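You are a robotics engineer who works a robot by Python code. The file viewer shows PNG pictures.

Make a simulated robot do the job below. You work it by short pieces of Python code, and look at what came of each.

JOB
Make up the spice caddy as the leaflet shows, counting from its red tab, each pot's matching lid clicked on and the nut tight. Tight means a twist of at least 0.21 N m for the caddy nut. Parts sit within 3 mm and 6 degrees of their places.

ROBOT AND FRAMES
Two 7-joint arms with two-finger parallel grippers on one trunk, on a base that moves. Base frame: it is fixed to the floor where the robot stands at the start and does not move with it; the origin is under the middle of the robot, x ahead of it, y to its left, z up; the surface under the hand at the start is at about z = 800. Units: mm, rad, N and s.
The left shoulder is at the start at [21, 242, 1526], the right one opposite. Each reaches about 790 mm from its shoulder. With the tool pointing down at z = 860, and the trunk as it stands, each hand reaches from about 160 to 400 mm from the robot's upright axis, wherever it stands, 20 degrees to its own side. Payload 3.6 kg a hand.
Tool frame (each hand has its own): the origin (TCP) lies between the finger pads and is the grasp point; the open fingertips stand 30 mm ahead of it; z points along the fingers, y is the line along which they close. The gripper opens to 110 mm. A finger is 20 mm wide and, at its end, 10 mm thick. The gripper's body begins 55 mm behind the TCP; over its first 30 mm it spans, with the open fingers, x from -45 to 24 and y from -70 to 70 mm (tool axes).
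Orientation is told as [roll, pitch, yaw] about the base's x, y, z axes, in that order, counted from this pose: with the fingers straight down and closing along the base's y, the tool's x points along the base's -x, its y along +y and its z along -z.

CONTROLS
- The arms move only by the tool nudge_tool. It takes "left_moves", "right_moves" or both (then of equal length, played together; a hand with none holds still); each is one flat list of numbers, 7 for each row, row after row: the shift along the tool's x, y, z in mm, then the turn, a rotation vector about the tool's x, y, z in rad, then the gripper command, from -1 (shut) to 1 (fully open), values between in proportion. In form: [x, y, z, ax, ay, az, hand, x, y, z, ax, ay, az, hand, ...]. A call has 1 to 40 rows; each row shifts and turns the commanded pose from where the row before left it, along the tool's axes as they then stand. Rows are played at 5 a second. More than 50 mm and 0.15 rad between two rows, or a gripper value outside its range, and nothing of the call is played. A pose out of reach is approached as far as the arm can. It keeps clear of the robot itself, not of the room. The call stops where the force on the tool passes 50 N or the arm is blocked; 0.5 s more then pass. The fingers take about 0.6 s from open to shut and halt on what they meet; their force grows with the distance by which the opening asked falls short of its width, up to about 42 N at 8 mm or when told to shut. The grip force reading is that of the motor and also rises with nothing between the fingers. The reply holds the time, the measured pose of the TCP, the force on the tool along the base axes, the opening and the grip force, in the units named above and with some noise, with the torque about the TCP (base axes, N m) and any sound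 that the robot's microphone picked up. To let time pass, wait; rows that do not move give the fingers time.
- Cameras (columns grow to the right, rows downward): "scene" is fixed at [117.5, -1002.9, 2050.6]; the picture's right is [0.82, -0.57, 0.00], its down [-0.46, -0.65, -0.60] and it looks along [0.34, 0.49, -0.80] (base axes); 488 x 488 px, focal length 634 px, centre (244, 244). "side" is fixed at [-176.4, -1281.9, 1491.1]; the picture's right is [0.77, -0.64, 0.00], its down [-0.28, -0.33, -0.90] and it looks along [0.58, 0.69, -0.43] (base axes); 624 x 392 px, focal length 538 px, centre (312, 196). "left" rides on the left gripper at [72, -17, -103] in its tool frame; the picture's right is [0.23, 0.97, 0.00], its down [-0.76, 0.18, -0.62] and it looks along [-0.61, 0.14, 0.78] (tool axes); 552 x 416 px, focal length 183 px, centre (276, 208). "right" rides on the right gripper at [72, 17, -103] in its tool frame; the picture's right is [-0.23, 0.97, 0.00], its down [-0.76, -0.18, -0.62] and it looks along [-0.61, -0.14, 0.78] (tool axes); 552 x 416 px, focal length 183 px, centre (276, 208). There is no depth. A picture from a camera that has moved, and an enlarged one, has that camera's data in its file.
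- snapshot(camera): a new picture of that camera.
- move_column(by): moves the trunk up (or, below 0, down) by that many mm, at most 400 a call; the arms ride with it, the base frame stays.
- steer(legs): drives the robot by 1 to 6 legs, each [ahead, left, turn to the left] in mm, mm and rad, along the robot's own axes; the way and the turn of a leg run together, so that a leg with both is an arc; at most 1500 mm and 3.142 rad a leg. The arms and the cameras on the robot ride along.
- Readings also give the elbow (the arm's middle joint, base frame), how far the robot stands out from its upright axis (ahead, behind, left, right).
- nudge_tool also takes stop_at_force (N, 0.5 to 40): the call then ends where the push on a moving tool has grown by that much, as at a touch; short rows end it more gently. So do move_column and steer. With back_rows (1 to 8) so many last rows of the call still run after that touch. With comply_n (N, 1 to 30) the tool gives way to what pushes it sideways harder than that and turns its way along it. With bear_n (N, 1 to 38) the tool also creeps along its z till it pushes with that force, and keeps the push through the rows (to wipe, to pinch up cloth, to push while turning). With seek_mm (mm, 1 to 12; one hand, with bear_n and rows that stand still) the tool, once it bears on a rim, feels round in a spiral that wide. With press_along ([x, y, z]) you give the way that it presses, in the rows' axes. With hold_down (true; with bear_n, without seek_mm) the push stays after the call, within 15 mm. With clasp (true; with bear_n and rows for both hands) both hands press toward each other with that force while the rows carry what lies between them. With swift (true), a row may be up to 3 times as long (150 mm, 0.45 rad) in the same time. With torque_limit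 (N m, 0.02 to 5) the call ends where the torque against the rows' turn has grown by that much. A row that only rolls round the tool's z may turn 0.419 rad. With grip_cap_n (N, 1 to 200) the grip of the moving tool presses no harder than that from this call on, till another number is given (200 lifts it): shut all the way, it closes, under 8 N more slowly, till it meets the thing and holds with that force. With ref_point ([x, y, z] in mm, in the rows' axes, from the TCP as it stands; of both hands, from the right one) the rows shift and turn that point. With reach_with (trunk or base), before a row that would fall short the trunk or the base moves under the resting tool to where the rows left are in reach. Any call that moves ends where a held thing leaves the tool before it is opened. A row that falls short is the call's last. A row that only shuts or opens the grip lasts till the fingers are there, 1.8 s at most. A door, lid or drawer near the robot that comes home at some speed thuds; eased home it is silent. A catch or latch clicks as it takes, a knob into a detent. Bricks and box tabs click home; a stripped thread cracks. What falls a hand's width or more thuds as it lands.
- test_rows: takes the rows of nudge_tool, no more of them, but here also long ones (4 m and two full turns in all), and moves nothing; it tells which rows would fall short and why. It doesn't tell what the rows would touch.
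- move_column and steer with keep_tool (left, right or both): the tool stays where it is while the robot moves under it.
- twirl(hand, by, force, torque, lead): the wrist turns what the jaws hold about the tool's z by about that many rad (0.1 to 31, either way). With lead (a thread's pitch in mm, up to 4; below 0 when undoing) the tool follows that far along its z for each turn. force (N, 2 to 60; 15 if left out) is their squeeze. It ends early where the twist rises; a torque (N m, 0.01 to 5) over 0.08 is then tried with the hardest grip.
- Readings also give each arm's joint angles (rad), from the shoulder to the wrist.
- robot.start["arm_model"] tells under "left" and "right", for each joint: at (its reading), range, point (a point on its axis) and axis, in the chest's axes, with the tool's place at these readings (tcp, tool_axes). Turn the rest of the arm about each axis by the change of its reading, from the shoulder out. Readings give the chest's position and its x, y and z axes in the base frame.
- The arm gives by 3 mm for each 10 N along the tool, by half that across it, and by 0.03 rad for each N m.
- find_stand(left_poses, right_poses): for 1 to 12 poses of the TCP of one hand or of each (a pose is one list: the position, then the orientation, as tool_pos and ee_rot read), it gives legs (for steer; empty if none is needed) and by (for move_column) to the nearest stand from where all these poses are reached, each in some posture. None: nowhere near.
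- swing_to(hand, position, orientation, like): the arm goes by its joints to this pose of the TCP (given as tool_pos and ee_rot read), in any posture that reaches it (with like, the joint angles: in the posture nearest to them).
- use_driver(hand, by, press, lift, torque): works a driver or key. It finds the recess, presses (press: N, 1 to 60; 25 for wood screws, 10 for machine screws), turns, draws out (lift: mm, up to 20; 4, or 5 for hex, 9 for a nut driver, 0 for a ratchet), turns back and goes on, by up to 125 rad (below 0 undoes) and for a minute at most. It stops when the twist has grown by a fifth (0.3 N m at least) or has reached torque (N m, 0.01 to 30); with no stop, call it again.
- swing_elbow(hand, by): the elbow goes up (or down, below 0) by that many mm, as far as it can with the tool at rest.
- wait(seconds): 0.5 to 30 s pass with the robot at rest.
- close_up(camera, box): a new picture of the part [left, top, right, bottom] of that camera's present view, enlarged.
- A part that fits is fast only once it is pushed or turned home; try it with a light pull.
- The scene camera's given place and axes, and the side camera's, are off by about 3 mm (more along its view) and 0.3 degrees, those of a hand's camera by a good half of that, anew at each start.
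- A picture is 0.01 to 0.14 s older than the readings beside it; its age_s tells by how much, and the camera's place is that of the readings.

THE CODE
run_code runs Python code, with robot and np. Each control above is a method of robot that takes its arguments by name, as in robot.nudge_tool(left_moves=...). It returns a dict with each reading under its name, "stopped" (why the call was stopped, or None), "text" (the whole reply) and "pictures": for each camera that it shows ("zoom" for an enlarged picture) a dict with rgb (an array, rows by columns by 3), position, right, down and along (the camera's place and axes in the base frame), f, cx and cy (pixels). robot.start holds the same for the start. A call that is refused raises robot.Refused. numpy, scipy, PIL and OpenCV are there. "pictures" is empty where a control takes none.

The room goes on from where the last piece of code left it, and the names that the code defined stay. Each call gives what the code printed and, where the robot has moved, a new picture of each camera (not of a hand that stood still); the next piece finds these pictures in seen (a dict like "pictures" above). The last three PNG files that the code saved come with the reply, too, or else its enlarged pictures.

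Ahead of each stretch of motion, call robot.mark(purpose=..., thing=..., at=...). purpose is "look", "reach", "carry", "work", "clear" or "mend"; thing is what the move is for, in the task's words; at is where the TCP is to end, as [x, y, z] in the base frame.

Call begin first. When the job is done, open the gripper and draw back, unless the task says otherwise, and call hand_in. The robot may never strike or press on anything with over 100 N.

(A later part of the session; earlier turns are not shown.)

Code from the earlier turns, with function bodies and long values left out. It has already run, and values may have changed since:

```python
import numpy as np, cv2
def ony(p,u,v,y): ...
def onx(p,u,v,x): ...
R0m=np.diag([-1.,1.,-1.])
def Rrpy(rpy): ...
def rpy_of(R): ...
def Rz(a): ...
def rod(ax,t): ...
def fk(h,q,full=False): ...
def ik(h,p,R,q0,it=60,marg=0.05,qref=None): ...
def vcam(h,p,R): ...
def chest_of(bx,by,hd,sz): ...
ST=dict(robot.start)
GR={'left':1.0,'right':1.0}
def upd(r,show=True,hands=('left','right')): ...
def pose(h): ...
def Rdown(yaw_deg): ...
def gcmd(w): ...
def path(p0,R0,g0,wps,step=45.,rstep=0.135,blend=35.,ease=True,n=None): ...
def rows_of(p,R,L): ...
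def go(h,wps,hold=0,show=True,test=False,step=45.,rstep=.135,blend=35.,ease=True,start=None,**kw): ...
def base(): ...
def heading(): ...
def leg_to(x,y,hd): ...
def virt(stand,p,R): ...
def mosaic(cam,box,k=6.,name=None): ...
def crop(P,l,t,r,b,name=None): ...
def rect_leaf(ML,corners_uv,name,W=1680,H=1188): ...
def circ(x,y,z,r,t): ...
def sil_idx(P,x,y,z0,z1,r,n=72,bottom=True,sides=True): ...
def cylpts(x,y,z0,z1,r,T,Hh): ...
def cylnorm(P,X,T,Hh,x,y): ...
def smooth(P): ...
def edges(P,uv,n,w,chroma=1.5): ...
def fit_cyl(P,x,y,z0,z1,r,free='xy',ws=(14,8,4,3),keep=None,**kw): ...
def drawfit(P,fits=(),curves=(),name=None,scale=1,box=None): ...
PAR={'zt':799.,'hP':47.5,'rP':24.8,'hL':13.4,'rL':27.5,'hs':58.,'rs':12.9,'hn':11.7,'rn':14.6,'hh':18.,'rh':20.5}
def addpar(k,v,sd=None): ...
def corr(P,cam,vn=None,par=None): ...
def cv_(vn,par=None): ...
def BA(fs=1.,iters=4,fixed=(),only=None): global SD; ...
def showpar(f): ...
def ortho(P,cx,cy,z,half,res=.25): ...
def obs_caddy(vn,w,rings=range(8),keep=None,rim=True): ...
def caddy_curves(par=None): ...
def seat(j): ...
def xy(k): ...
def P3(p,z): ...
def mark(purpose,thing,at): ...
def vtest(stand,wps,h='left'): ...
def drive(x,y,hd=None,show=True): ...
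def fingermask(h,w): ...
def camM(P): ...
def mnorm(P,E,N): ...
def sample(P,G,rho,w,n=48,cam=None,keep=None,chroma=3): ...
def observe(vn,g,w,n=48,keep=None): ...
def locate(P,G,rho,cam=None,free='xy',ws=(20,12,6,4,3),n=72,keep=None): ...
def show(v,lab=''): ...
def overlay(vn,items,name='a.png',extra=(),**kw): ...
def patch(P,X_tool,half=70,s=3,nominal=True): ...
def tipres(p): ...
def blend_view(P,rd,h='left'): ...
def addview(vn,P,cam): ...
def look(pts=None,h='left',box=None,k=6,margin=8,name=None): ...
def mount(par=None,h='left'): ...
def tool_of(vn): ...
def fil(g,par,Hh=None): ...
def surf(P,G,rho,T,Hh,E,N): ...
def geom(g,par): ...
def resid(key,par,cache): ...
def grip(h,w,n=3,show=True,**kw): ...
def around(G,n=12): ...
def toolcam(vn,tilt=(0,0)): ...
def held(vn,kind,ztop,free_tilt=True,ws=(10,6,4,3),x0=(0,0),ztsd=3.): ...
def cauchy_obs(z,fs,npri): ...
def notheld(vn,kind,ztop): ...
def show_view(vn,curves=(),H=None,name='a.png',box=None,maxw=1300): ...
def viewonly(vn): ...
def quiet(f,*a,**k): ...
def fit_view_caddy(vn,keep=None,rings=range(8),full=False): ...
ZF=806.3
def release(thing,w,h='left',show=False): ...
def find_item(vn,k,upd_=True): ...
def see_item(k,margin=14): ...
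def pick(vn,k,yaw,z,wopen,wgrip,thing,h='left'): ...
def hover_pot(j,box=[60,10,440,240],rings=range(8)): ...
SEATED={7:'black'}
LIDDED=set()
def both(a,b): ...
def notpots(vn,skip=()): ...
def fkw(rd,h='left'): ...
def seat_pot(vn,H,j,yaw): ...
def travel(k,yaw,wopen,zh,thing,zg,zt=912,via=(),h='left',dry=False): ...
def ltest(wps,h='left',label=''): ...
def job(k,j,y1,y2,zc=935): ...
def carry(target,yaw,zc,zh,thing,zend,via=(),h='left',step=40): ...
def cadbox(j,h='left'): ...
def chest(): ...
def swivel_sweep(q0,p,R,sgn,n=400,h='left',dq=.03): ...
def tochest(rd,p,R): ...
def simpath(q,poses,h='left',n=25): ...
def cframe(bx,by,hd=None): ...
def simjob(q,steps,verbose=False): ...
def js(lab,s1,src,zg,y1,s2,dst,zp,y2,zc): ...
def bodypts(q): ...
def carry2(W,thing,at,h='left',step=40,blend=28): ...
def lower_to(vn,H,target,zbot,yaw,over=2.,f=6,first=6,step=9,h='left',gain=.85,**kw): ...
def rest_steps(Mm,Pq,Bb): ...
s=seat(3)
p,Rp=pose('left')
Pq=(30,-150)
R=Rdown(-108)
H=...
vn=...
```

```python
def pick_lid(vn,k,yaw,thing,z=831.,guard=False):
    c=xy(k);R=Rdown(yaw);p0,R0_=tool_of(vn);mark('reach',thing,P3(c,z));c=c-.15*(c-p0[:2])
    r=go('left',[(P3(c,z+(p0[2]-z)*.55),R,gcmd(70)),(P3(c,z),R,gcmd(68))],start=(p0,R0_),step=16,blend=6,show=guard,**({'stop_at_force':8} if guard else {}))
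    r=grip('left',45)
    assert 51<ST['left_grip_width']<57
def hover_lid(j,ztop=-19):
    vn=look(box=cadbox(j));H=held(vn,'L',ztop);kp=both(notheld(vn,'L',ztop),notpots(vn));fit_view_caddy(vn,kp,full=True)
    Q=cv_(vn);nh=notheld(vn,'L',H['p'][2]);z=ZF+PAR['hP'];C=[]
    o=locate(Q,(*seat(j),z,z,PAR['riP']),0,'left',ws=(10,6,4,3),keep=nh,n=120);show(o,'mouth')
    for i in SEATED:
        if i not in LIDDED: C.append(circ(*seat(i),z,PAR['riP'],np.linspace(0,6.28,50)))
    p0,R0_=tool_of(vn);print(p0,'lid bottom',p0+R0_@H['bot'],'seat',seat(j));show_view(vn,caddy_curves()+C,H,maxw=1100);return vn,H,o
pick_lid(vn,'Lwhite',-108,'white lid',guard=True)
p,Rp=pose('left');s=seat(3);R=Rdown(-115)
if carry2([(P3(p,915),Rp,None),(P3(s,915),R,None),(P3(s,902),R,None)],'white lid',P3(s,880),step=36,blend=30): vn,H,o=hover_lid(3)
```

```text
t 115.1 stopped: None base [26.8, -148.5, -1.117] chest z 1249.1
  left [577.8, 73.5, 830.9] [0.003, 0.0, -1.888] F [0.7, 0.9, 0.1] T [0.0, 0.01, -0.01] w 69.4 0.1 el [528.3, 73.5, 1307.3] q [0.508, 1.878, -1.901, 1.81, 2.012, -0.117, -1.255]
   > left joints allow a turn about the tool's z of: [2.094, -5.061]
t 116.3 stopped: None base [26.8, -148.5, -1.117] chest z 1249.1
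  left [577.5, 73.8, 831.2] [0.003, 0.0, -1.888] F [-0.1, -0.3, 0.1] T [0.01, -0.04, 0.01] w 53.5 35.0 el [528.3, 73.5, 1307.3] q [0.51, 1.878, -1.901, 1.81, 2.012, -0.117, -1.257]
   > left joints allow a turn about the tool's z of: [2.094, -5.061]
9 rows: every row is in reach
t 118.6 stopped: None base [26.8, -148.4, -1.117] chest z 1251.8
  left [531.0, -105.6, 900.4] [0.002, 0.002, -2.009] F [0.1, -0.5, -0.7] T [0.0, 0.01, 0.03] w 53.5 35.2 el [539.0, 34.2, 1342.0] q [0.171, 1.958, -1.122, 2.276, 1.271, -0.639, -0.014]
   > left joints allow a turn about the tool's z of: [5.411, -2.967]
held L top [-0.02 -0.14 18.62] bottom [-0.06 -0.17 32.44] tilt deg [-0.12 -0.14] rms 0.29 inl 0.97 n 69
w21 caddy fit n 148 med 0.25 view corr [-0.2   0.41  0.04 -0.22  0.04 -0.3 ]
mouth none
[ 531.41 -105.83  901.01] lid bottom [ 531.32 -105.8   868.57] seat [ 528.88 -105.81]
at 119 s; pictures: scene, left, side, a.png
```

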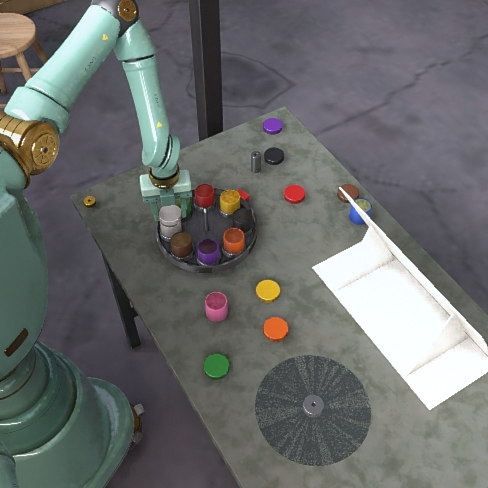

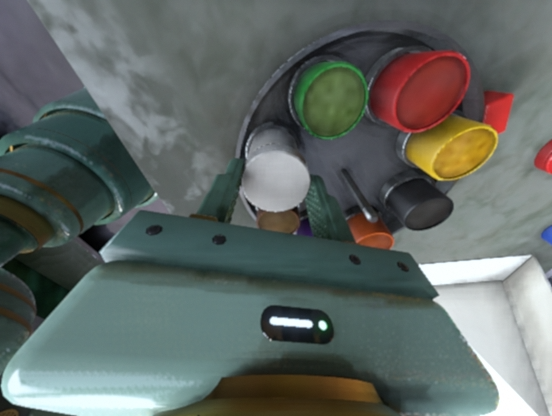

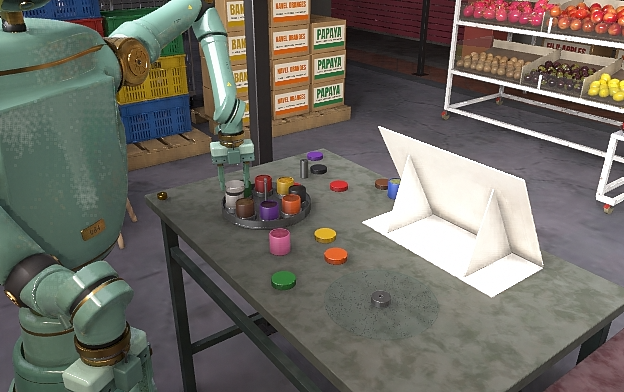

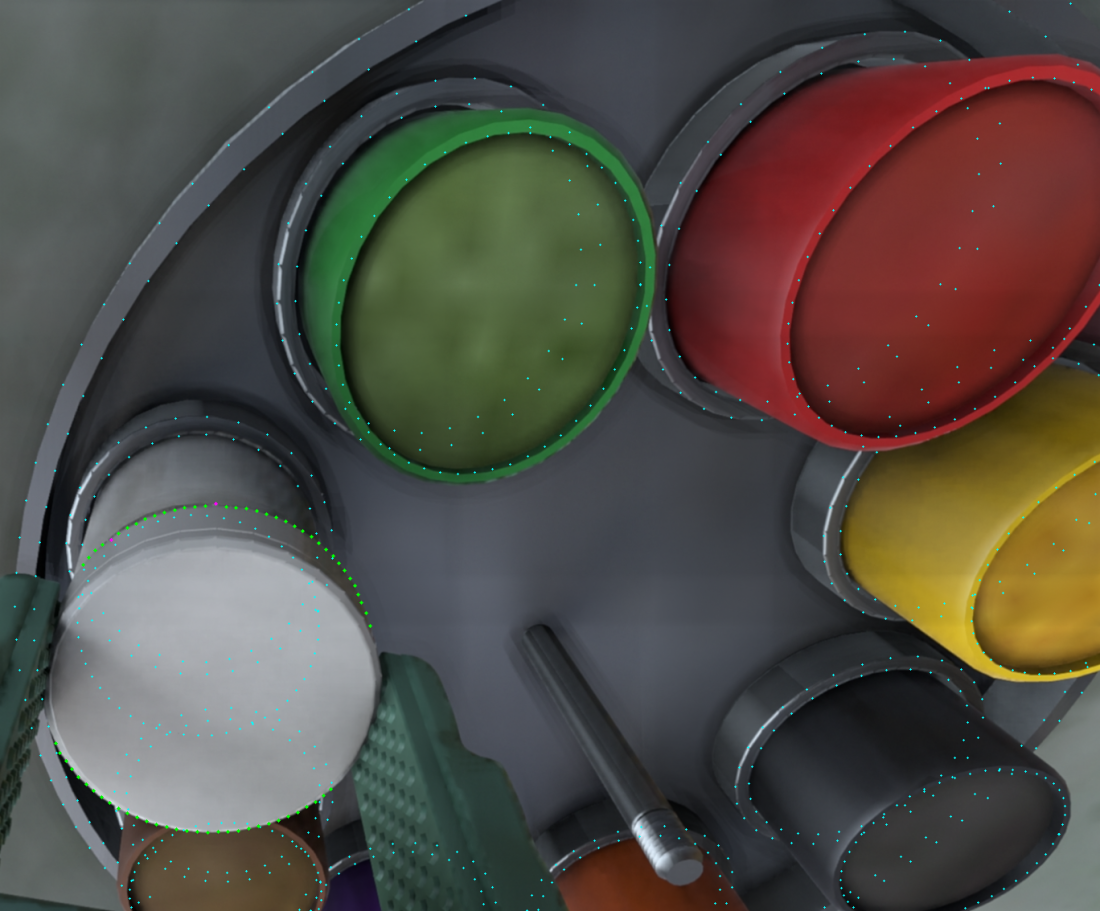

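```python
GR['left']=gcmd(42)
r=lower_to(vn,H,seat(3),846.5,-115,over=1,f=7,first=5,step=6)
p,R=pose('left');print('lid bottom',p+R@H['bot'])
```

```text
correction [-1.98 -0.  ] end z 878.937586272116
t 120.1 stopped: None base [26.8, -148.4, -1.117] chest z 1251.9
  left [528.1, -106.2, 880.5] [0.002, 0.004, -2.009] F [0.8, 2.2, 3.7] T [0.11, 0.0, 0.02] w 53.5 35.0 el [545.1, 33.9, 1321.1] q [0.166, 1.883, -1.14, 2.239, 1.197, -0.663, 0.044]
   > left joints allow a turn about the tool's z of: [5.411, -2.967]
   > heard: snap
lid bottom [ 528.04 -106.09  848.06]
at 120 s; pictures: scene, left, side
```

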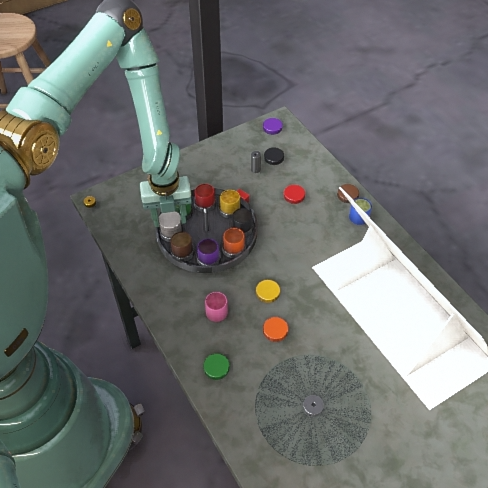

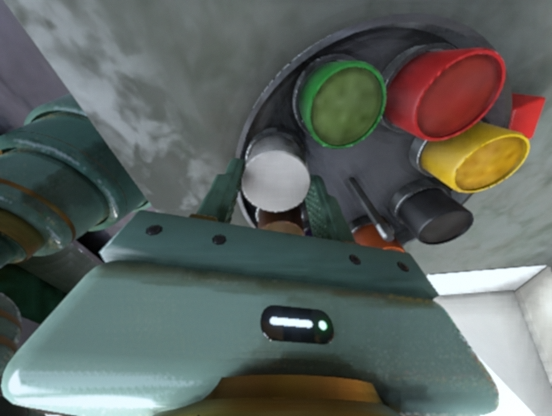

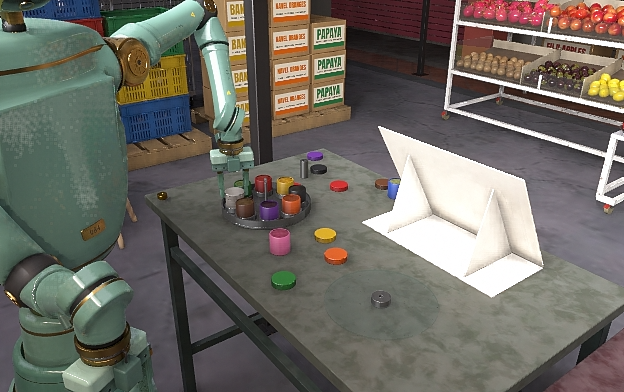

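```python
def zrows(dz,h='left',show=True,**kw):
    rows=[]
    for d in dz: rows+=[0,0,float(d),0,0,0,float(GR[h])]
    return upd(robot.nudge_tool(**{h+'_moves':rows},**kw),show,(h,))
mark('work','white lid',pose('left')[0])
r=zrows([2.5,2,0,0])
vn2=look(box=cadbox(3));H2=held(vn2,'L',-18.6);fit_view_caddy(vn2,both(notheld(vn2,'L',-18.6),notpots(vn2)))
p0,R0_=tool_of(vn2);print(p0,'lid top',p0+R0_@H2['top'],'bottom',p0+R0_@H2['bot'])
ms=mosaic('side',[215,170,300,225],name='a.png')
```

```text
t 121.0 stopped: None base [26.8, -148.4, -1.117] chest z 1251.9
  left [527.8, -106.2, 880.3] [0.006, 0.006, -2.009] F [2.8, 2.0, 13.4] T [0.01, -0.06, -0.01] w 53.5 34.7 el [545.1, 33.9, 1321.1] q [0.168, 1.883, -1.141, 2.239, 1.189, -0.661, 0.049]
   > left joints allow a turn about the tool's z of: [5.411, -2.967]
held L top [-0.08 -0.04 18.67] bottom [-0.1  -0.1  32.48] tilt deg [-0.21 -0.07] rms 0.39 inl 0.93 n 69
w22 caddy fit n 129 med 0.21 view corr [ 0.31 -0.45  0.6   0.03 -0.07 -0.18]
[ 528.48 -105.62  879.36] lid top [ 528.55 -105.63  860.69] bottom [ 528.61 -105.59  846.87]
at 121 s; pictures: scene, side, a.png
```

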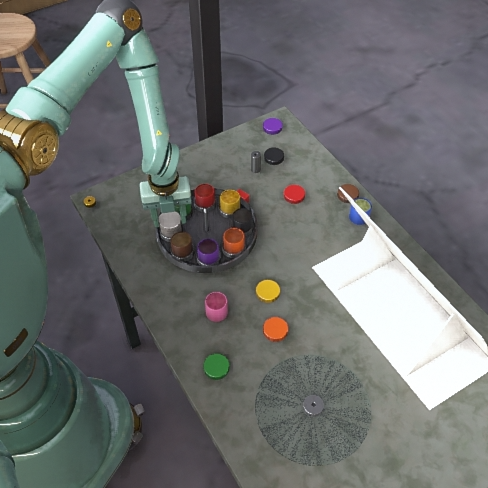

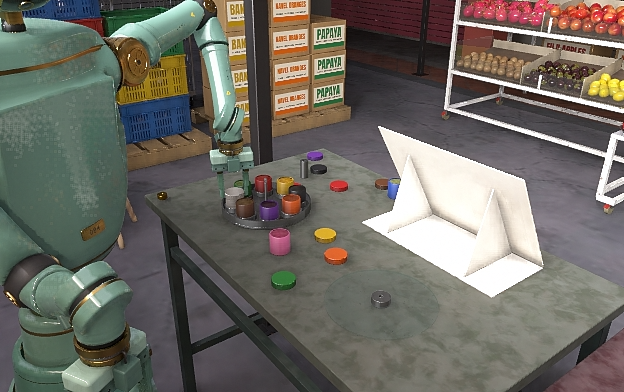

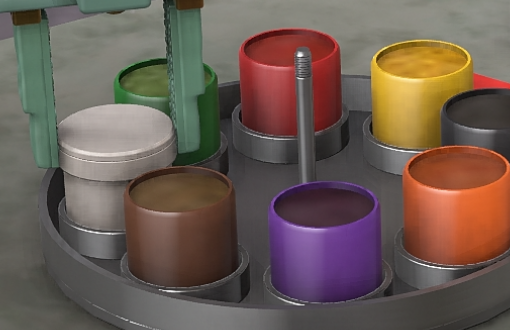

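```python
def release_lid(thing,w=64,up=5):
    p,_=pose('left');mark('clear',thing,p);g=gcmd(w);g0=GR['left']
    r=robot.nudge_tool(left_moves=[0,0,-float(up),0,0,0,float(g0),0,0,0,0,0,0,g,0,0,0,0,0,0,g]);GR['left']=g;upd(r,False)
    if 'heard' in r['text']: print([l for l in r['text'].split('\n') if 'heard' in l])
LIDDED.add(3);release_lid('white lid')
vn,ok=travel('Lyellow',-75,74,862,'yellow lid',831,zt=915,via=[[520,-200,918]])
```

```text
10 rows: every row is in reach
t 124.9 stopped: None base [26.8, -148.5, -1.117] chest z 1252.8
  left [624.9, -382.2, 864.3] [-0.007, -0.003, -1.306] F [0.2, -0.2, -0.2] T [0.02, -0.04, -0.03] w 73.6 0.0 el [538.7, -106.8, 1092.5] q [0.672, 0.908, -0.665, 1.389, 1.602, -1.805, 0.607]
   > left joints allow a turn about the tool's z of: [3.491, -2.269]
Lyellow model [ 624.   -381.68] 624.05 -381.77 z 798.25..812.06 r 27.63 rms 0.61 inl 0.99 n 78
  tool [ 624.49 -381.35  863.45] part [ 623.98 -381.65] in tool [-0.01 -0.22 51.33] zt 798.32
at 125 s; pictures: scene, left, side, a.png
```

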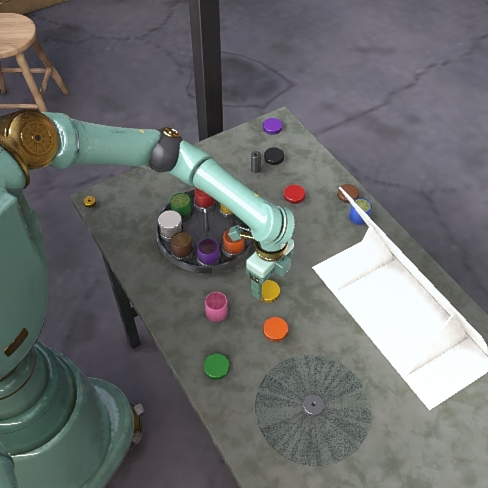

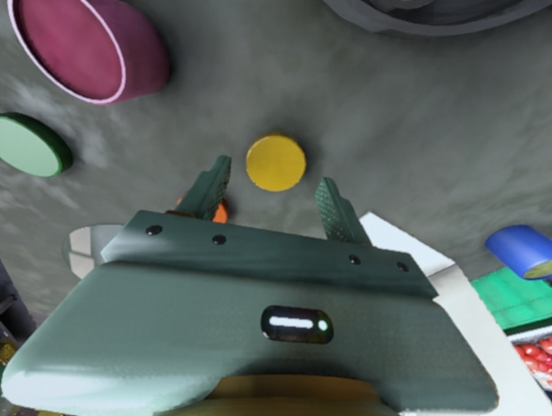

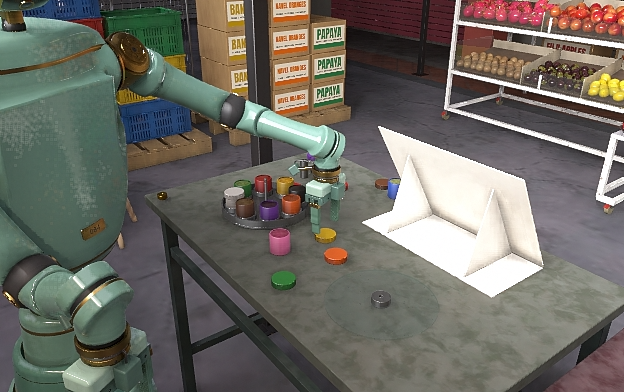

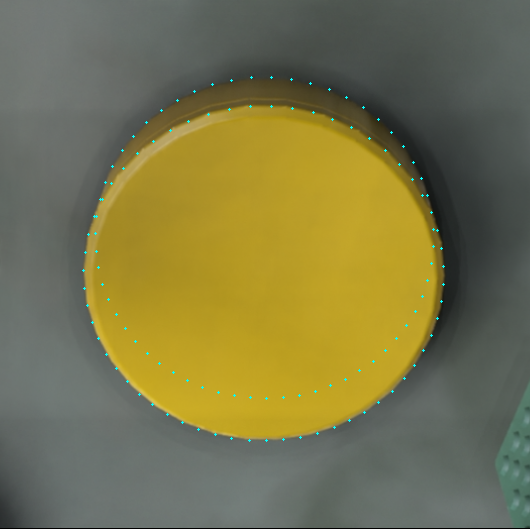

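```python
def lid_to(j,yaw,thing,zc=912,via=()):
    p,Rp=pose('left');s=seat(j);R=Rdown(yaw)
    if carry2([(P3(p,min(zc,905)),Rp,None)]+[(np.array(v,float),None,None) for v in via]+[(P3(s,max(zc,916)),R,None),(P3(s,901),R,None)],thing,P3(s,880),step=38,blend=30): return hover_lid(j)
def click_lid(vn,H,j,yaw,thing):
    mark('work',thing,P3(seat(j),879))
    r=lower_to(vn,H,seat(j),847,yaw,over=6.5,f=22,first=5,step=6,hold=1)
    p,R=pose('left');b=p+R@H['bot'];print('lid bottom',b,'seat',seat(j))
    ok='snap' in r['text'] and b[2]<849
    if ok: LIDDED.add(j)
    else: print('!! no snap or not down')
    return ok
pick_lid(vn,'Lyellow',-75,'yellow lid')
vn,H,o=lid_to(0,-75,'yellow lid')
```

```text
t 127.8 stopped: None base [26.8, -148.5, -1.117] chest z 1252.8
  left [624.2, -381.3, 831.0] [0.004, 0.003, -1.308] F [0.3, -0.7, 0.3] T [-0.02, -0.02, 0.0] w 54.3 41.1 el [529.7, -115.7, 1077.0] q [0.651, 0.859, -0.677, 1.309, 1.522, -1.728, 0.543]
   > left joints allow a turn about the tool's z of: [3.491, -2.443]
11 rows: every row is in reach
t 130.5 stopped: None base [26.8, -148.5, -1.117] chest z 1252.8
  left [690.4, -127.2, 901.5] [0.003, 0.0, -1.308] F [-0.2, 0.0, -0.8] T [0.01, -0.02, 0.01] w 54.3 40.5 el [553.7, 32.4, 1294.7] q [0.124, 1.784, -0.845, 1.646, 2.03, -0.883, -0.08]
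   > left joints allow a turn about the tool's z of: [2.967, -3.665]
held L top [ 0.14 -0.2  18.78] bottom [-0.   -0.24 32.59] tilt deg [-0.2  -0.58] rms 0.36 inl 0.96 n 69
w24 caddy fit n 128 med 0.22 view corr [-0.58 -0.9  -0.22  0.44 -0.27 -0.1 ]
mouth none
[ 690.64 -125.85  900.83] lid bottom [ 690.47 -125.91  868.24] seat [ 690.21 -126.54]
at 130 s; pictures: scene, left, side, a.png
```

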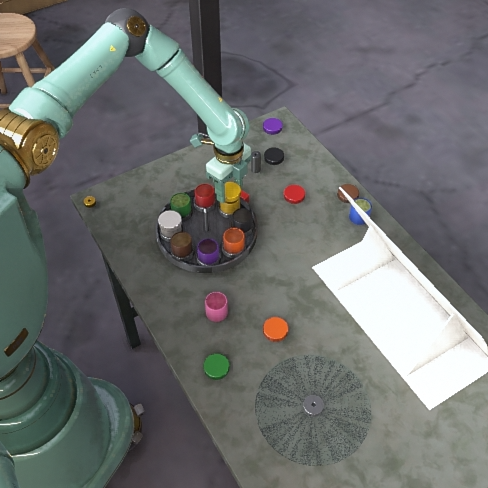

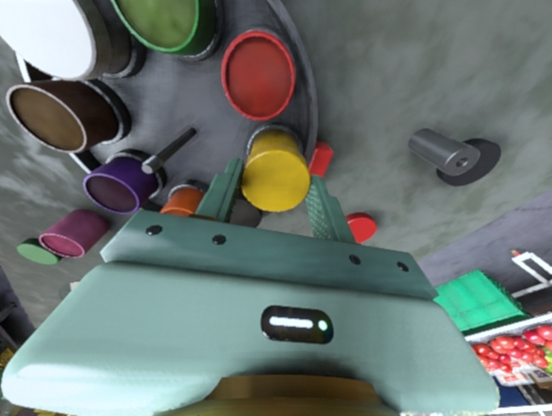

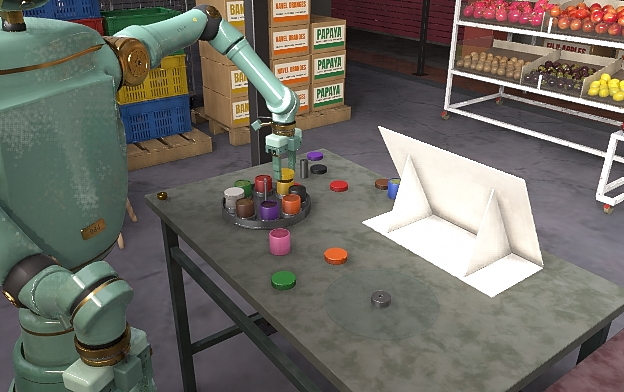

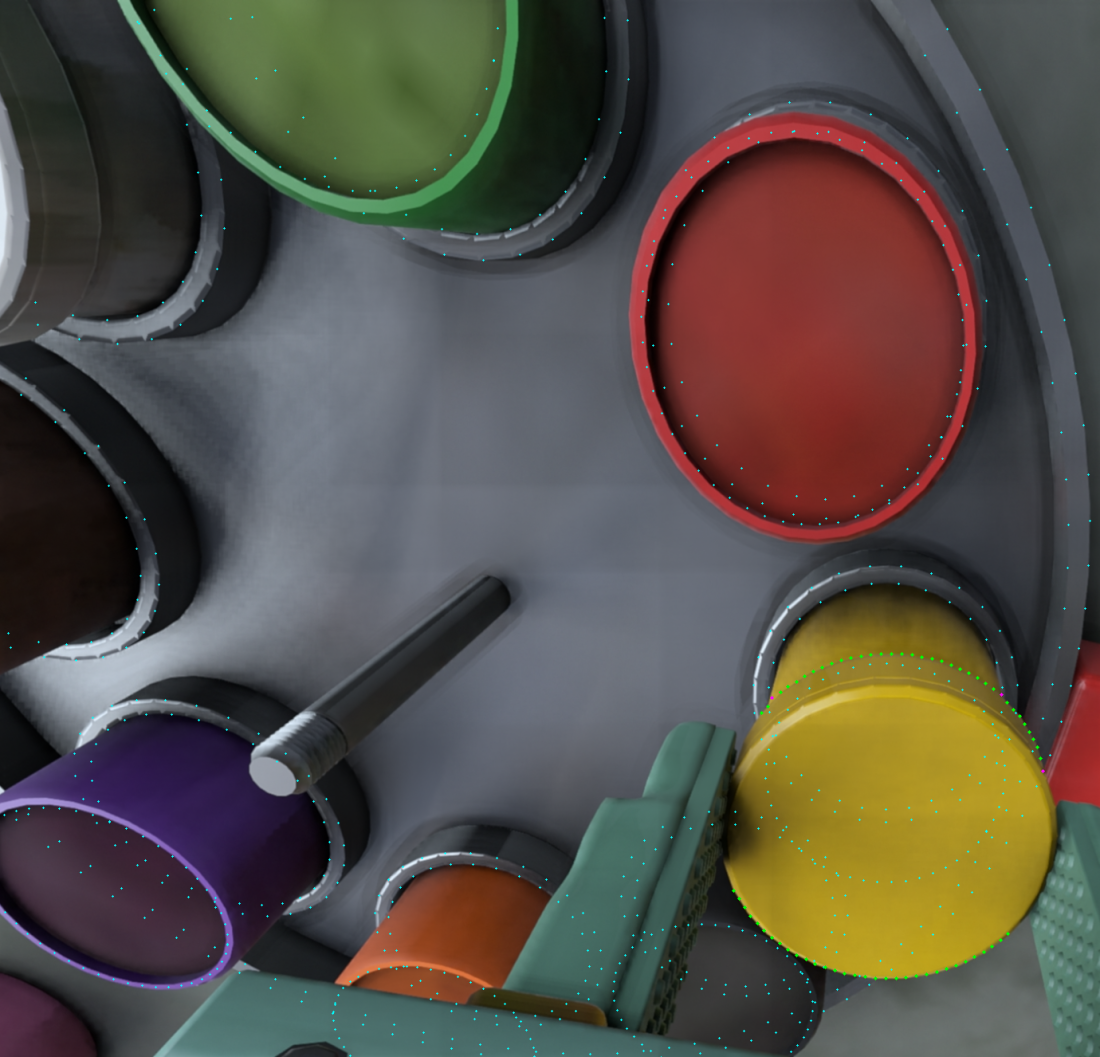

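```python
if click_lid(vn,H,0,-75,'yellow lid'):
    release_lid('yellow lid')
    vn,ok=travel('Lorange',-20,74,862,'orange lid',831,zt=912,via=[[675,-230,912]])
```

```text
correction [-0.13 -0.52] end z 879.587641848473
t 132.2 stopped: None base [26.8, -148.4, -1.117] chest z 1253.3
  left [690.7, -127.1, 879.3] [0.004, 0.002, -1.308] F [-0.9, 1.9, 15.1] T [0.13, 0.16, -0.03] w 54.3 40.6 el [559.7, 29.5, 1272.9] q [0.112, 1.709, -0.826, 1.595, 1.976, -0.895, -0.065]
   > left joints allow a turn about the tool's z of: [2.967, -3.84]
   > heard: snap
lid bottom [ 690.57 -127.07  846.71] seat [ 690.21 -126.54]
12 rows: every row is in reach
t 136.1 stopped: None base [26.8, -148.5, -1.117] chest z 1252.3
  left [581.6, -474.6, 860.9] [0.005, 0.002, -0.343] F [-1.2, -0.2, -0.8] T [-0.03, -0.02, -0.01] w 73.3 0.0 el [510.0, -194.0, 1079.1] q [0.871, 0.641, -0.766, 1.173, 1.511, -1.873, 1.655]
   > left joints allow a turn about the tool's z of: [4.538, -1.396]
Lorange model [ 578.29 -472.69] 578.47 -472.22 z 798.34..812.15 r 27.63 rms 0.29 inl 0.97 n 78
  tool [ 581.37 -473.98  860.86] part [ 578.29 -472.63] in tool [ 3.33 -0.01 48.66] zt 798.40
at 136 s; pictures: scene, left, side, a.png
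```

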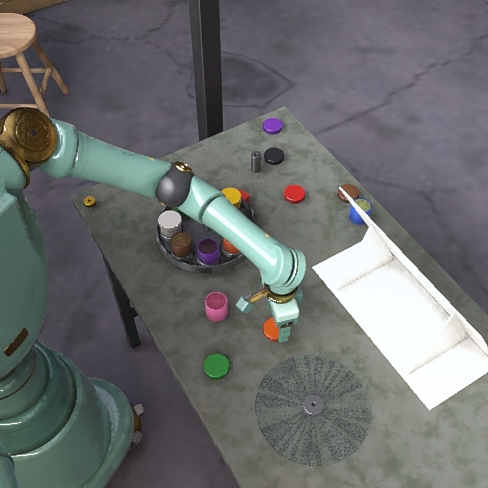

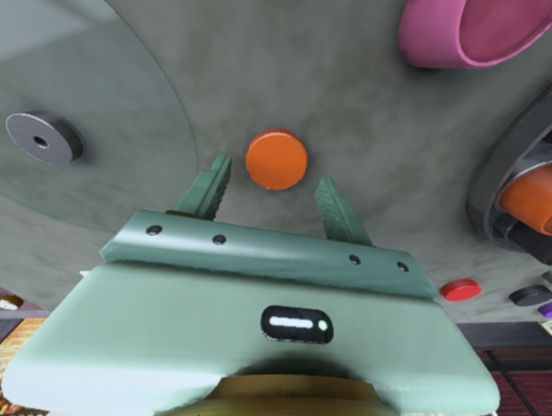

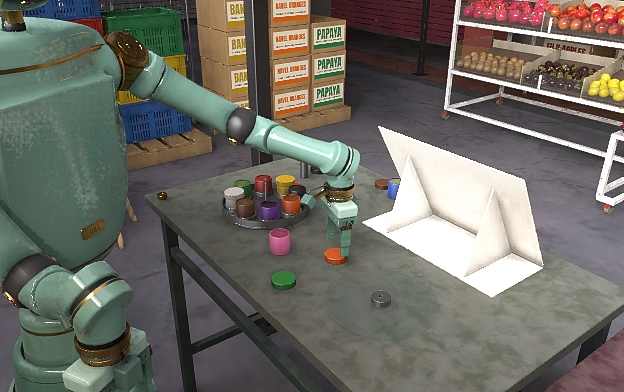

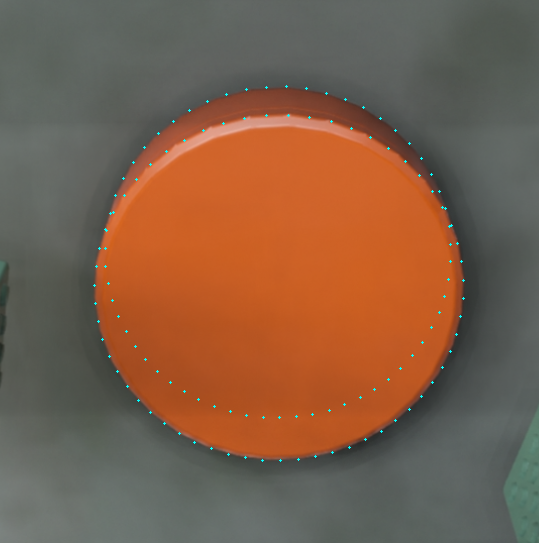

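```python
pick_lid(vn,'Lorange',-20,'orange lid')
vn,H,o=lid_to(6,2,'orange lid')
```

```text
t 138.7 stopped: None base [26.8, -148.4, -1.117] chest z 1252.3
  left [576.5, -471.9, 831.2] [0.003, -0.001, -0.353] F [0.0, -0.4, -0.3] T [-0.01, -0.02, 0.04] w 54.5 37.8 el [497.9, -193.4, 1067.9] q [0.84, 0.609, -0.775, 1.114, 1.442, -1.78, 1.585]
   > left joints allow a turn about the tool's z of: [4.538, -1.396]
10 rows: every row is in reach
t 141.2 stopped: None base [26.8, -148.5, -1.117] chest z 1251.3
  left [630.9, -234.3, 899.3] [-0.003, -0.003, 0.036] F [0.7, -0.5, 0.5] T [0.02, 0.0, -0.01] w 54.5 38.5 el [558.0, 18.4, 1213.3] q [0.204, 1.501, -0.565, 1.805, 1.761, -1.349, 1.831]
   > left joints allow a turn about the tool's z of: [4.712, -1.047]
held L top [-0.54 -0.4  19.06] bottom [-1.04 -0.38 32.85] tilt deg [ 0.11 -2.1 ] rms 0.54 inl 0.68 n 72
w26 caddy fit n 131 med 0.17 view corr [-0.15 -0.14 -0.19 -0.08  0.12  0.  ]
mouth none
[ 630.13 -233.66  899.81] lid bottom [ 631.28 -234.05  866.96] seat [ 628.28 -234.46]
at 141 s; pictures: scene, left, side, a.png
```

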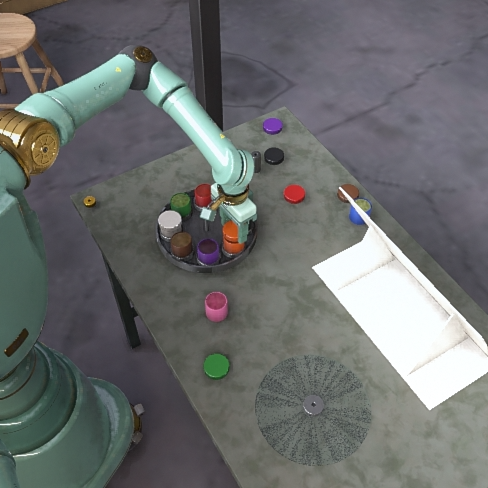

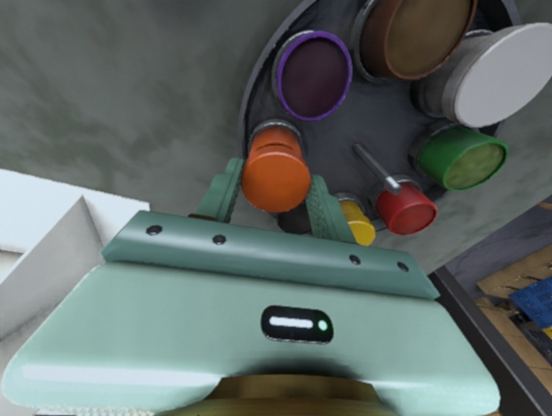

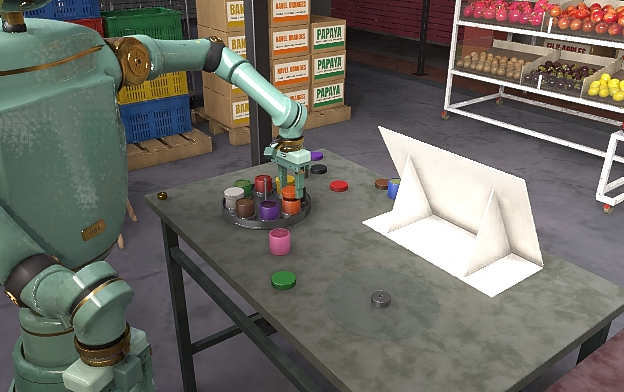

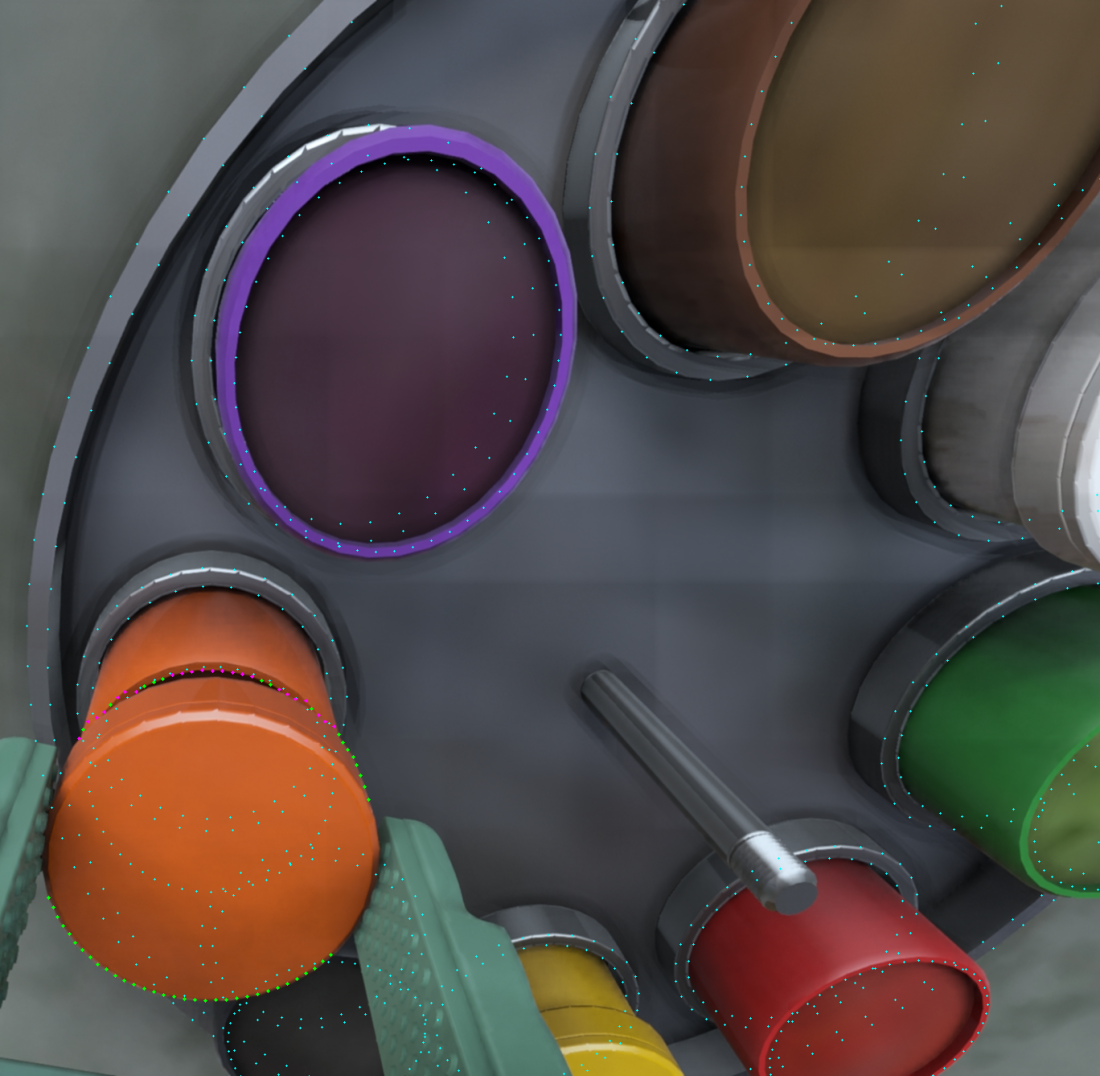

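```python
def held_lid(vn,ztop=-18.9):
    Q=toolcam(vn);G=(0,0,ztop-PAR['hL'],ztop,PAR['rL'])
    kp=lambda P,uv,X:X[:,2]>ztop-5
    o=locate(Q,G,PAR['fL'],'left',free='xy',ws=(14,8,4,3),n=160,keep=kp);show(o,'top edge only')
    o2=locate(Q,(o['x'],o['y'])+G[2:],PAR['fL'],'left',free='xyz',ws=(3,2.5),n=160);show(o2,'whole outline')
    b=o2 if o2['inl']>.85 else o
    return dict(top=R0m@np.array([b['x'],b['y'],b['b']]),bot=R0m@np.array([b['x'],b['y'],b['a']]),E=b['E'],res=b['res'],p=np.array([b['x'],b['y'],b['b'],0,0]))
for v_ in('w21','w24'): held_lid(v_)
H=held_lid(vn);p0,R0_=tool_of(vn);print(H['bot'],p0+R0_@H['bot'],seat(6))
show_view(vn,[],H,box=(0,600,500,1150))
```

```text
top edge only 0.29 -0.15 z -32.70..-18.90 r 27.63 rms 0.17 inl 1.00 n 51
whole outline -0.01 -0.18 z -32.36..-18.56 r 27.63 rms 0.33 inl 0.99 n 117
top edge only 0.17 -0.30 z -32.70..-18.90 r 27.63 rms 0.26 inl 1.00 n 52
whole outline -0.20 -0.27 z -32.28..-18.48 r 27.63 rms 0.40 inl 0.97 n 117
top edge only 1.15 -0.25 z -32.70..-18.90 r 27.63 rms 0.33 inl 1.00 n 54
whole outline 1.31 -0.15 z -32.88..-19.08 r 27.63 rms 0.43 inl 0.96 n 120
[-1.31 -0.15 32.88] [ 631.54 -233.81  866.93] [ 628.28 -234.46]
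at 141 s; pictures: a.png
```

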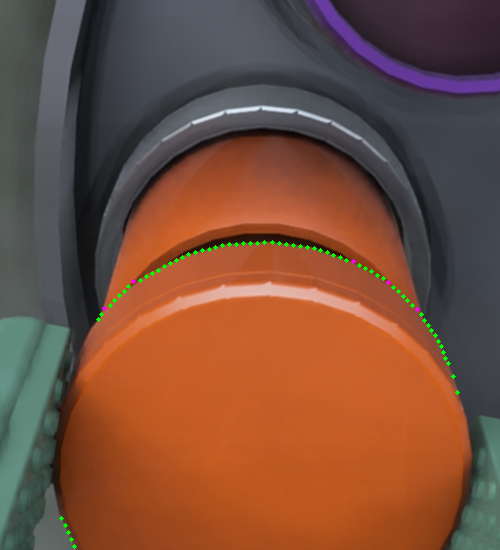

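```python
def hover_lid(j,ztop=-18.9):
    vn=look(box=cadbox(j));H=held_lid(vn,ztop);kp=both(notheld(vn,'L',ztop),notpots(vn));fit_view_caddy(vn,kp,full=True)
    z=ZF+PAR['hP'];C=[circ(*seat(i),z,PAR['riP'],np.linspace(0,6.28,50)) for i in SEATED if i not in LIDDED]
    p0,R0_=tool_of(vn);print(p0,'lid bottom',p0+R0_@H['bot'],'seat',seat(j));show_view(vn,caddy_curves()+C,H,maxw=900);return vn,H,None
if click_lid(vn,H,6,2,'orange lid'):
    release_lid('orange lid')
    vn,ok=travel('Lgreen',-40,74,862,'green lid',831,zt=908)
```

```text
correction [-2.89 -0.57] end z 879.8795781770636
t 142.8 stopped: None base [26.8, -148.4, -1.117] chest z 1251.3
  left [626.9, -235.8, 879.6] [0.0, -0.005, 0.034] F [0.3, 0.5, 13.1] T [0.14, 0.0, 0.0] w 54.5 38.1 el [557.1, 15.3, 1193.4] q [0.201, 1.44, -0.579, 1.775, 1.702, -1.347, 1.836]
   > left joints allow a turn about the tool's z of: [4.712, -1.047]
   > heard: snap
lid bottom [ 628.38 -235.9   846.73] seat [ 628.28 -234.46]
10 rows: every row is in reach
t 146.1 stopped: None base [26.8, -148.5, -1.117] chest z 1250.6
  left [418.6, -472.6, 861.9] [0.005, -0.002, -0.702] F [-0.1, 0.5, -0.3] T [-0.03, -0.03, 0.01] w 73.7 0.1 el [484.8, -192.8, 1046.1] q [0.761, 0.565, -0.89, 1.628, 1.536, -2.056, 1.868]
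   > left joints allow a turn about the tool's z of: [4.887, -1.047]
Lgreen model [ 419.79 -473.44] 420.14 -471.96 z 798.43..812.24 r 27.63 rms 0.23 inl 0.97 n 78
  tool [ 418.31 -473.76  862.08] part [ 419.81 -473.27] in tool [-0.72  1.13 49.79] zt 798.51
at 146 s; pictures: scene, left, side, a.png
```

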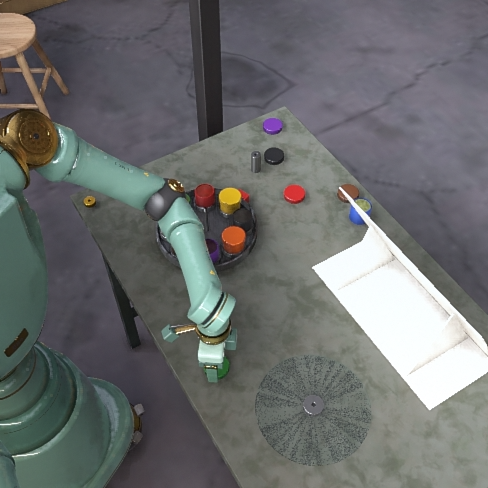

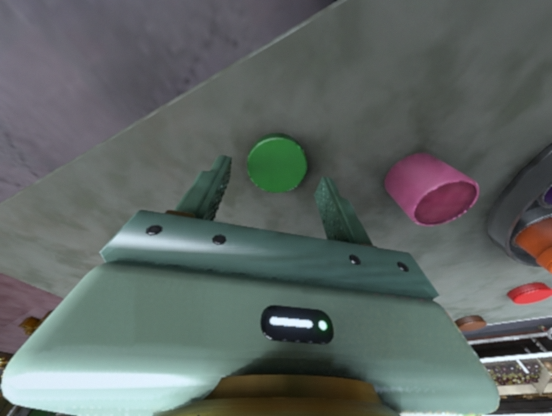

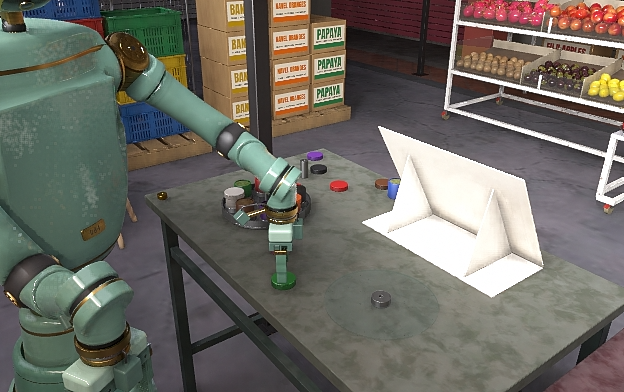

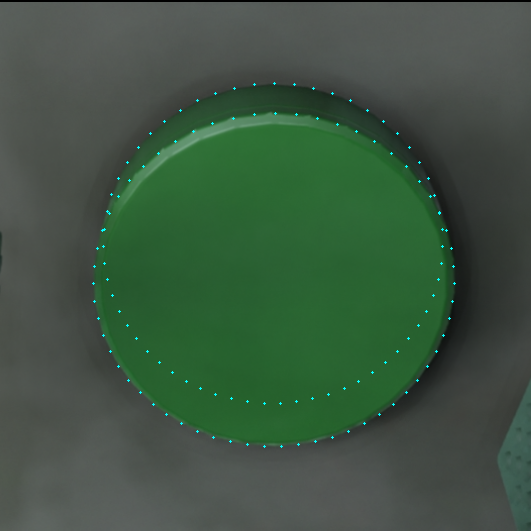

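```python
pick_lid(vn,'Lgreen',-40,'green lid')
vn,H,o=lid_to(2,2,'green lid',zc=930,via=[[515,-235,932]])
```

```text
t 148.7 stopped: None base [26.8, -148.5, -1.117] chest z 1252.4
  left [420.9, -472.6, 830.9] [0.0, 0.0, -0.699] F [0.5, 0.9, -0.5] T [0.0, 0.0, -0.03] w 53.9 39.8 el [470.5, -187.1, 1031.8] q [0.7, 0.534, -0.862, 1.557, 1.428, -1.967, 1.763]
   > left joints allow a turn about the tool's z of: [4.712, -1.222]
16 rows: every row is in reach
t 152.3 stopped: None base [26.8, -148.5, -1.117] chest z 1251.9
  left [582.2, -65.2, 900.4] [0.0, -0.001, 0.033] F [0.4, 0.1, 0.7] T [0.0, 0.01, 0.01] w 53.9 39.9 el [531.3, 35.5, 1356.1] q [0.195, 2.005, -1.234, 2.091, 1.58, -0.469, 1.539]
   > left joints allow a turn about the tool's z of: [4.538, -1.396]
top edge only 0.24 -0.15 z -32.69..-18.90 r 27.62 rms 0.22 inl 1.00 n 51
whole outline -0.09 -0.18 z -32.31..-18.52 r 27.62 rms 0.34 inl 0.99 n 117
w28 caddy fit n 83 med 0.18 view corr [ 0.08 -0.23  0.02  0.09 -0.13  0.24]
[582.   -64.75 900.27] lid bottom [581.95 -64.97 867.96] seat [582.23 -64.53]
at 152 s; pictures: scene, left, side, a.png
```

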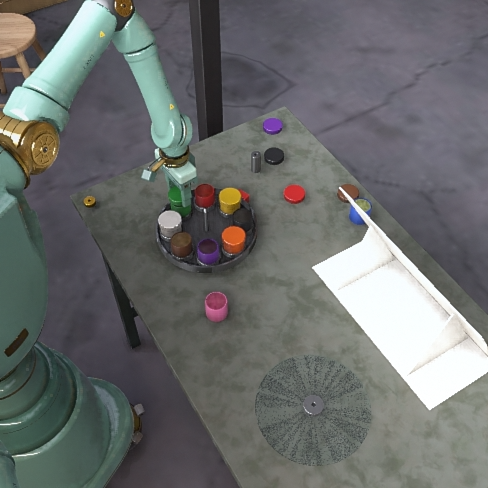

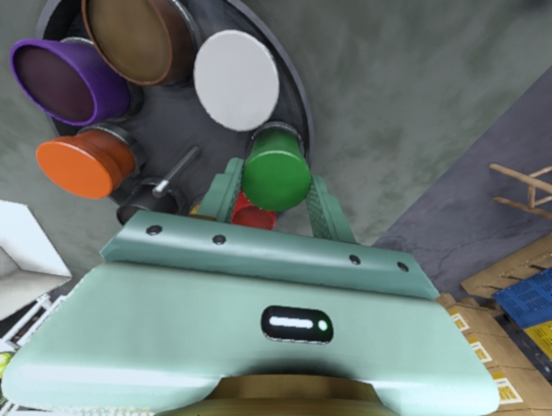

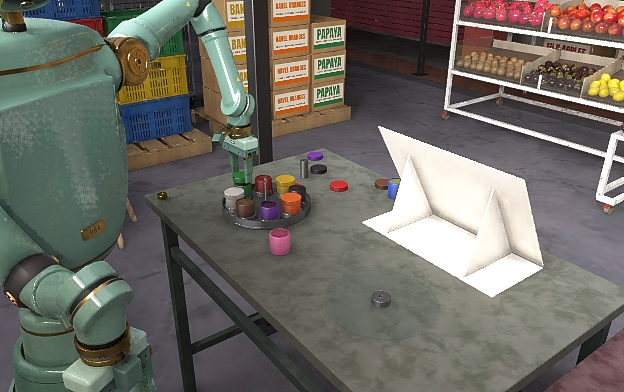

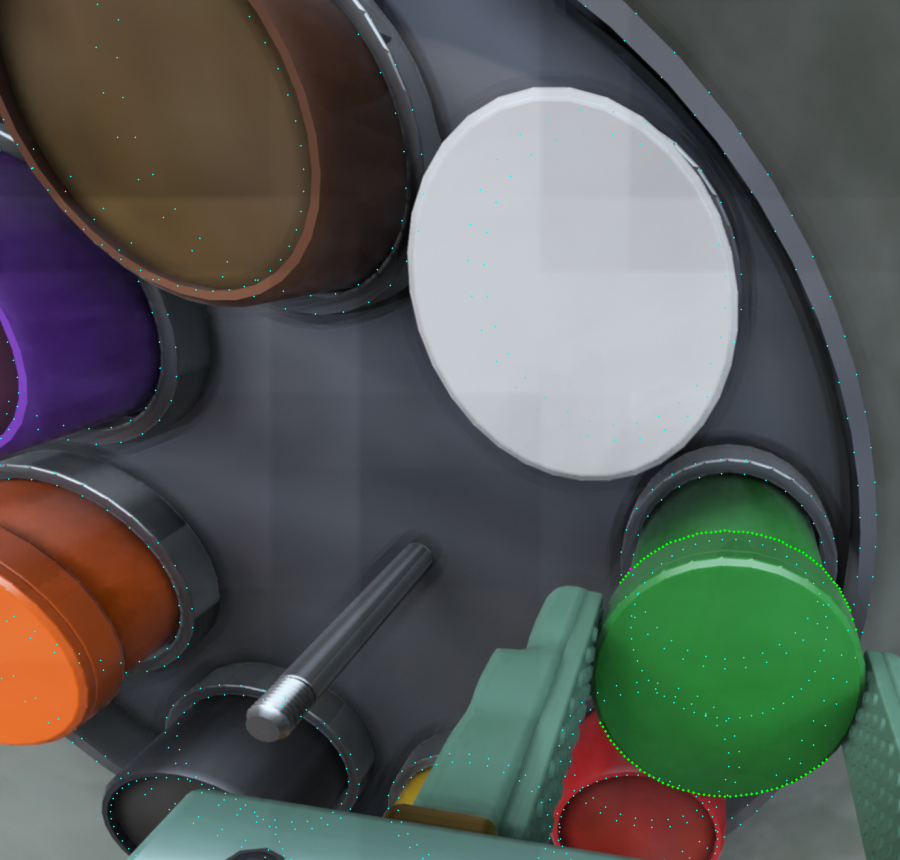

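```python
def reach_far(k,stand,yaw,thing,zg=831,zh=862,lift=(45,-10),zt=935,wopen=74):
    c=xy(k);p,Rp=pose('left');mark('reach',thing,P3(c,zg))
    go('left',[(P3(p,910),Rp,GR['left']),(P3(p+[lift[0],lift[1],0],zt),Rp,GR['left'])],blend=15,show=False)
    drive(*stand)
    R=Rdown(yaw);W=[(P3(c,zh+35),R,gcmd(wopen)),(P3(c,zh),R,gcmd(wopen))]
    r=go('left',W,test=True)
    if 'every row' not in r['text']: return None,False
    go('left',W,blend=18,step=40);return see_item(k)
if click_lid(vn,H,2,2,'green lid'):
    release_lid('green lid')
    vn,ok=reach_far('Lbrown',(220,-195),-70,'brown lid',lift=(40,-10),zt=925)
```

```text
correction [0.28 0.37] end z 879.307848384948
t 154.0 stopped: None base [26.8, -148.5, -1.117] chest z 1252.2
  left [582.4, -64.4, 879.7] [-0.002, -0.003, 0.042] F [0.9, -1.5, 17.9] T [-0.08, 0.05, 0.04] w 53.9 40.0 el [539.8, 37.6, 1336.1] q [0.183, 1.936, -1.243, 2.044, 1.496, -0.459, 1.604]
   > left joints allow a turn about the tool's z of: [6.283, -1.396]
   > heard: snap
lid bottom [582.42 -64.64 847.39] seat [582.23 -64.53]
t 158.4 stopped: None base [221.2, -194.9, -1.11] chest z 1252.0
  left [812.7, -120.1, 924.7] [0.0, 0.005, 0.045] F [-0.3, 1.3, 0.0] T [0.01, -0.02, 0.0] w 64.0 0.0 el [718.5, -4.1, 1368.8] q [0.23, 2.032, -1.168, 1.983, 1.932, -0.588, 1.267]
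12 rows: every row is in reach
t 161.7 stopped: None base [220.9, -194.8, -1.11] chest z 1251.7
  left [976.0, -258.2, 862.1] [-0.002, 0.006, -1.226] F [0.4, -0.2, -0.4] T [-0.01, 0.0, 0.0] w 73.1 0.0 el [753.3, -96.7, 1140.1] q [0.637, 1.159, -0.675, 0.908, 1.792, -1.536, -0.052]
   > left joints allow a turn about the tool's z of: [2.967, -2.967]
Lbrown model [ 975.26 -256.81] 975.77 -256.27 z 798.52..812.31 r 27.62 rms 0.45 inl 0.92 n 78
  tool [ 975.71 -257.39  861.78] part [ 975.34 -256.75] in tool [ 0.49 -0.04 49.51] zt 798.48
at 162 s; pictures: scene, right, left, side, a.png
```

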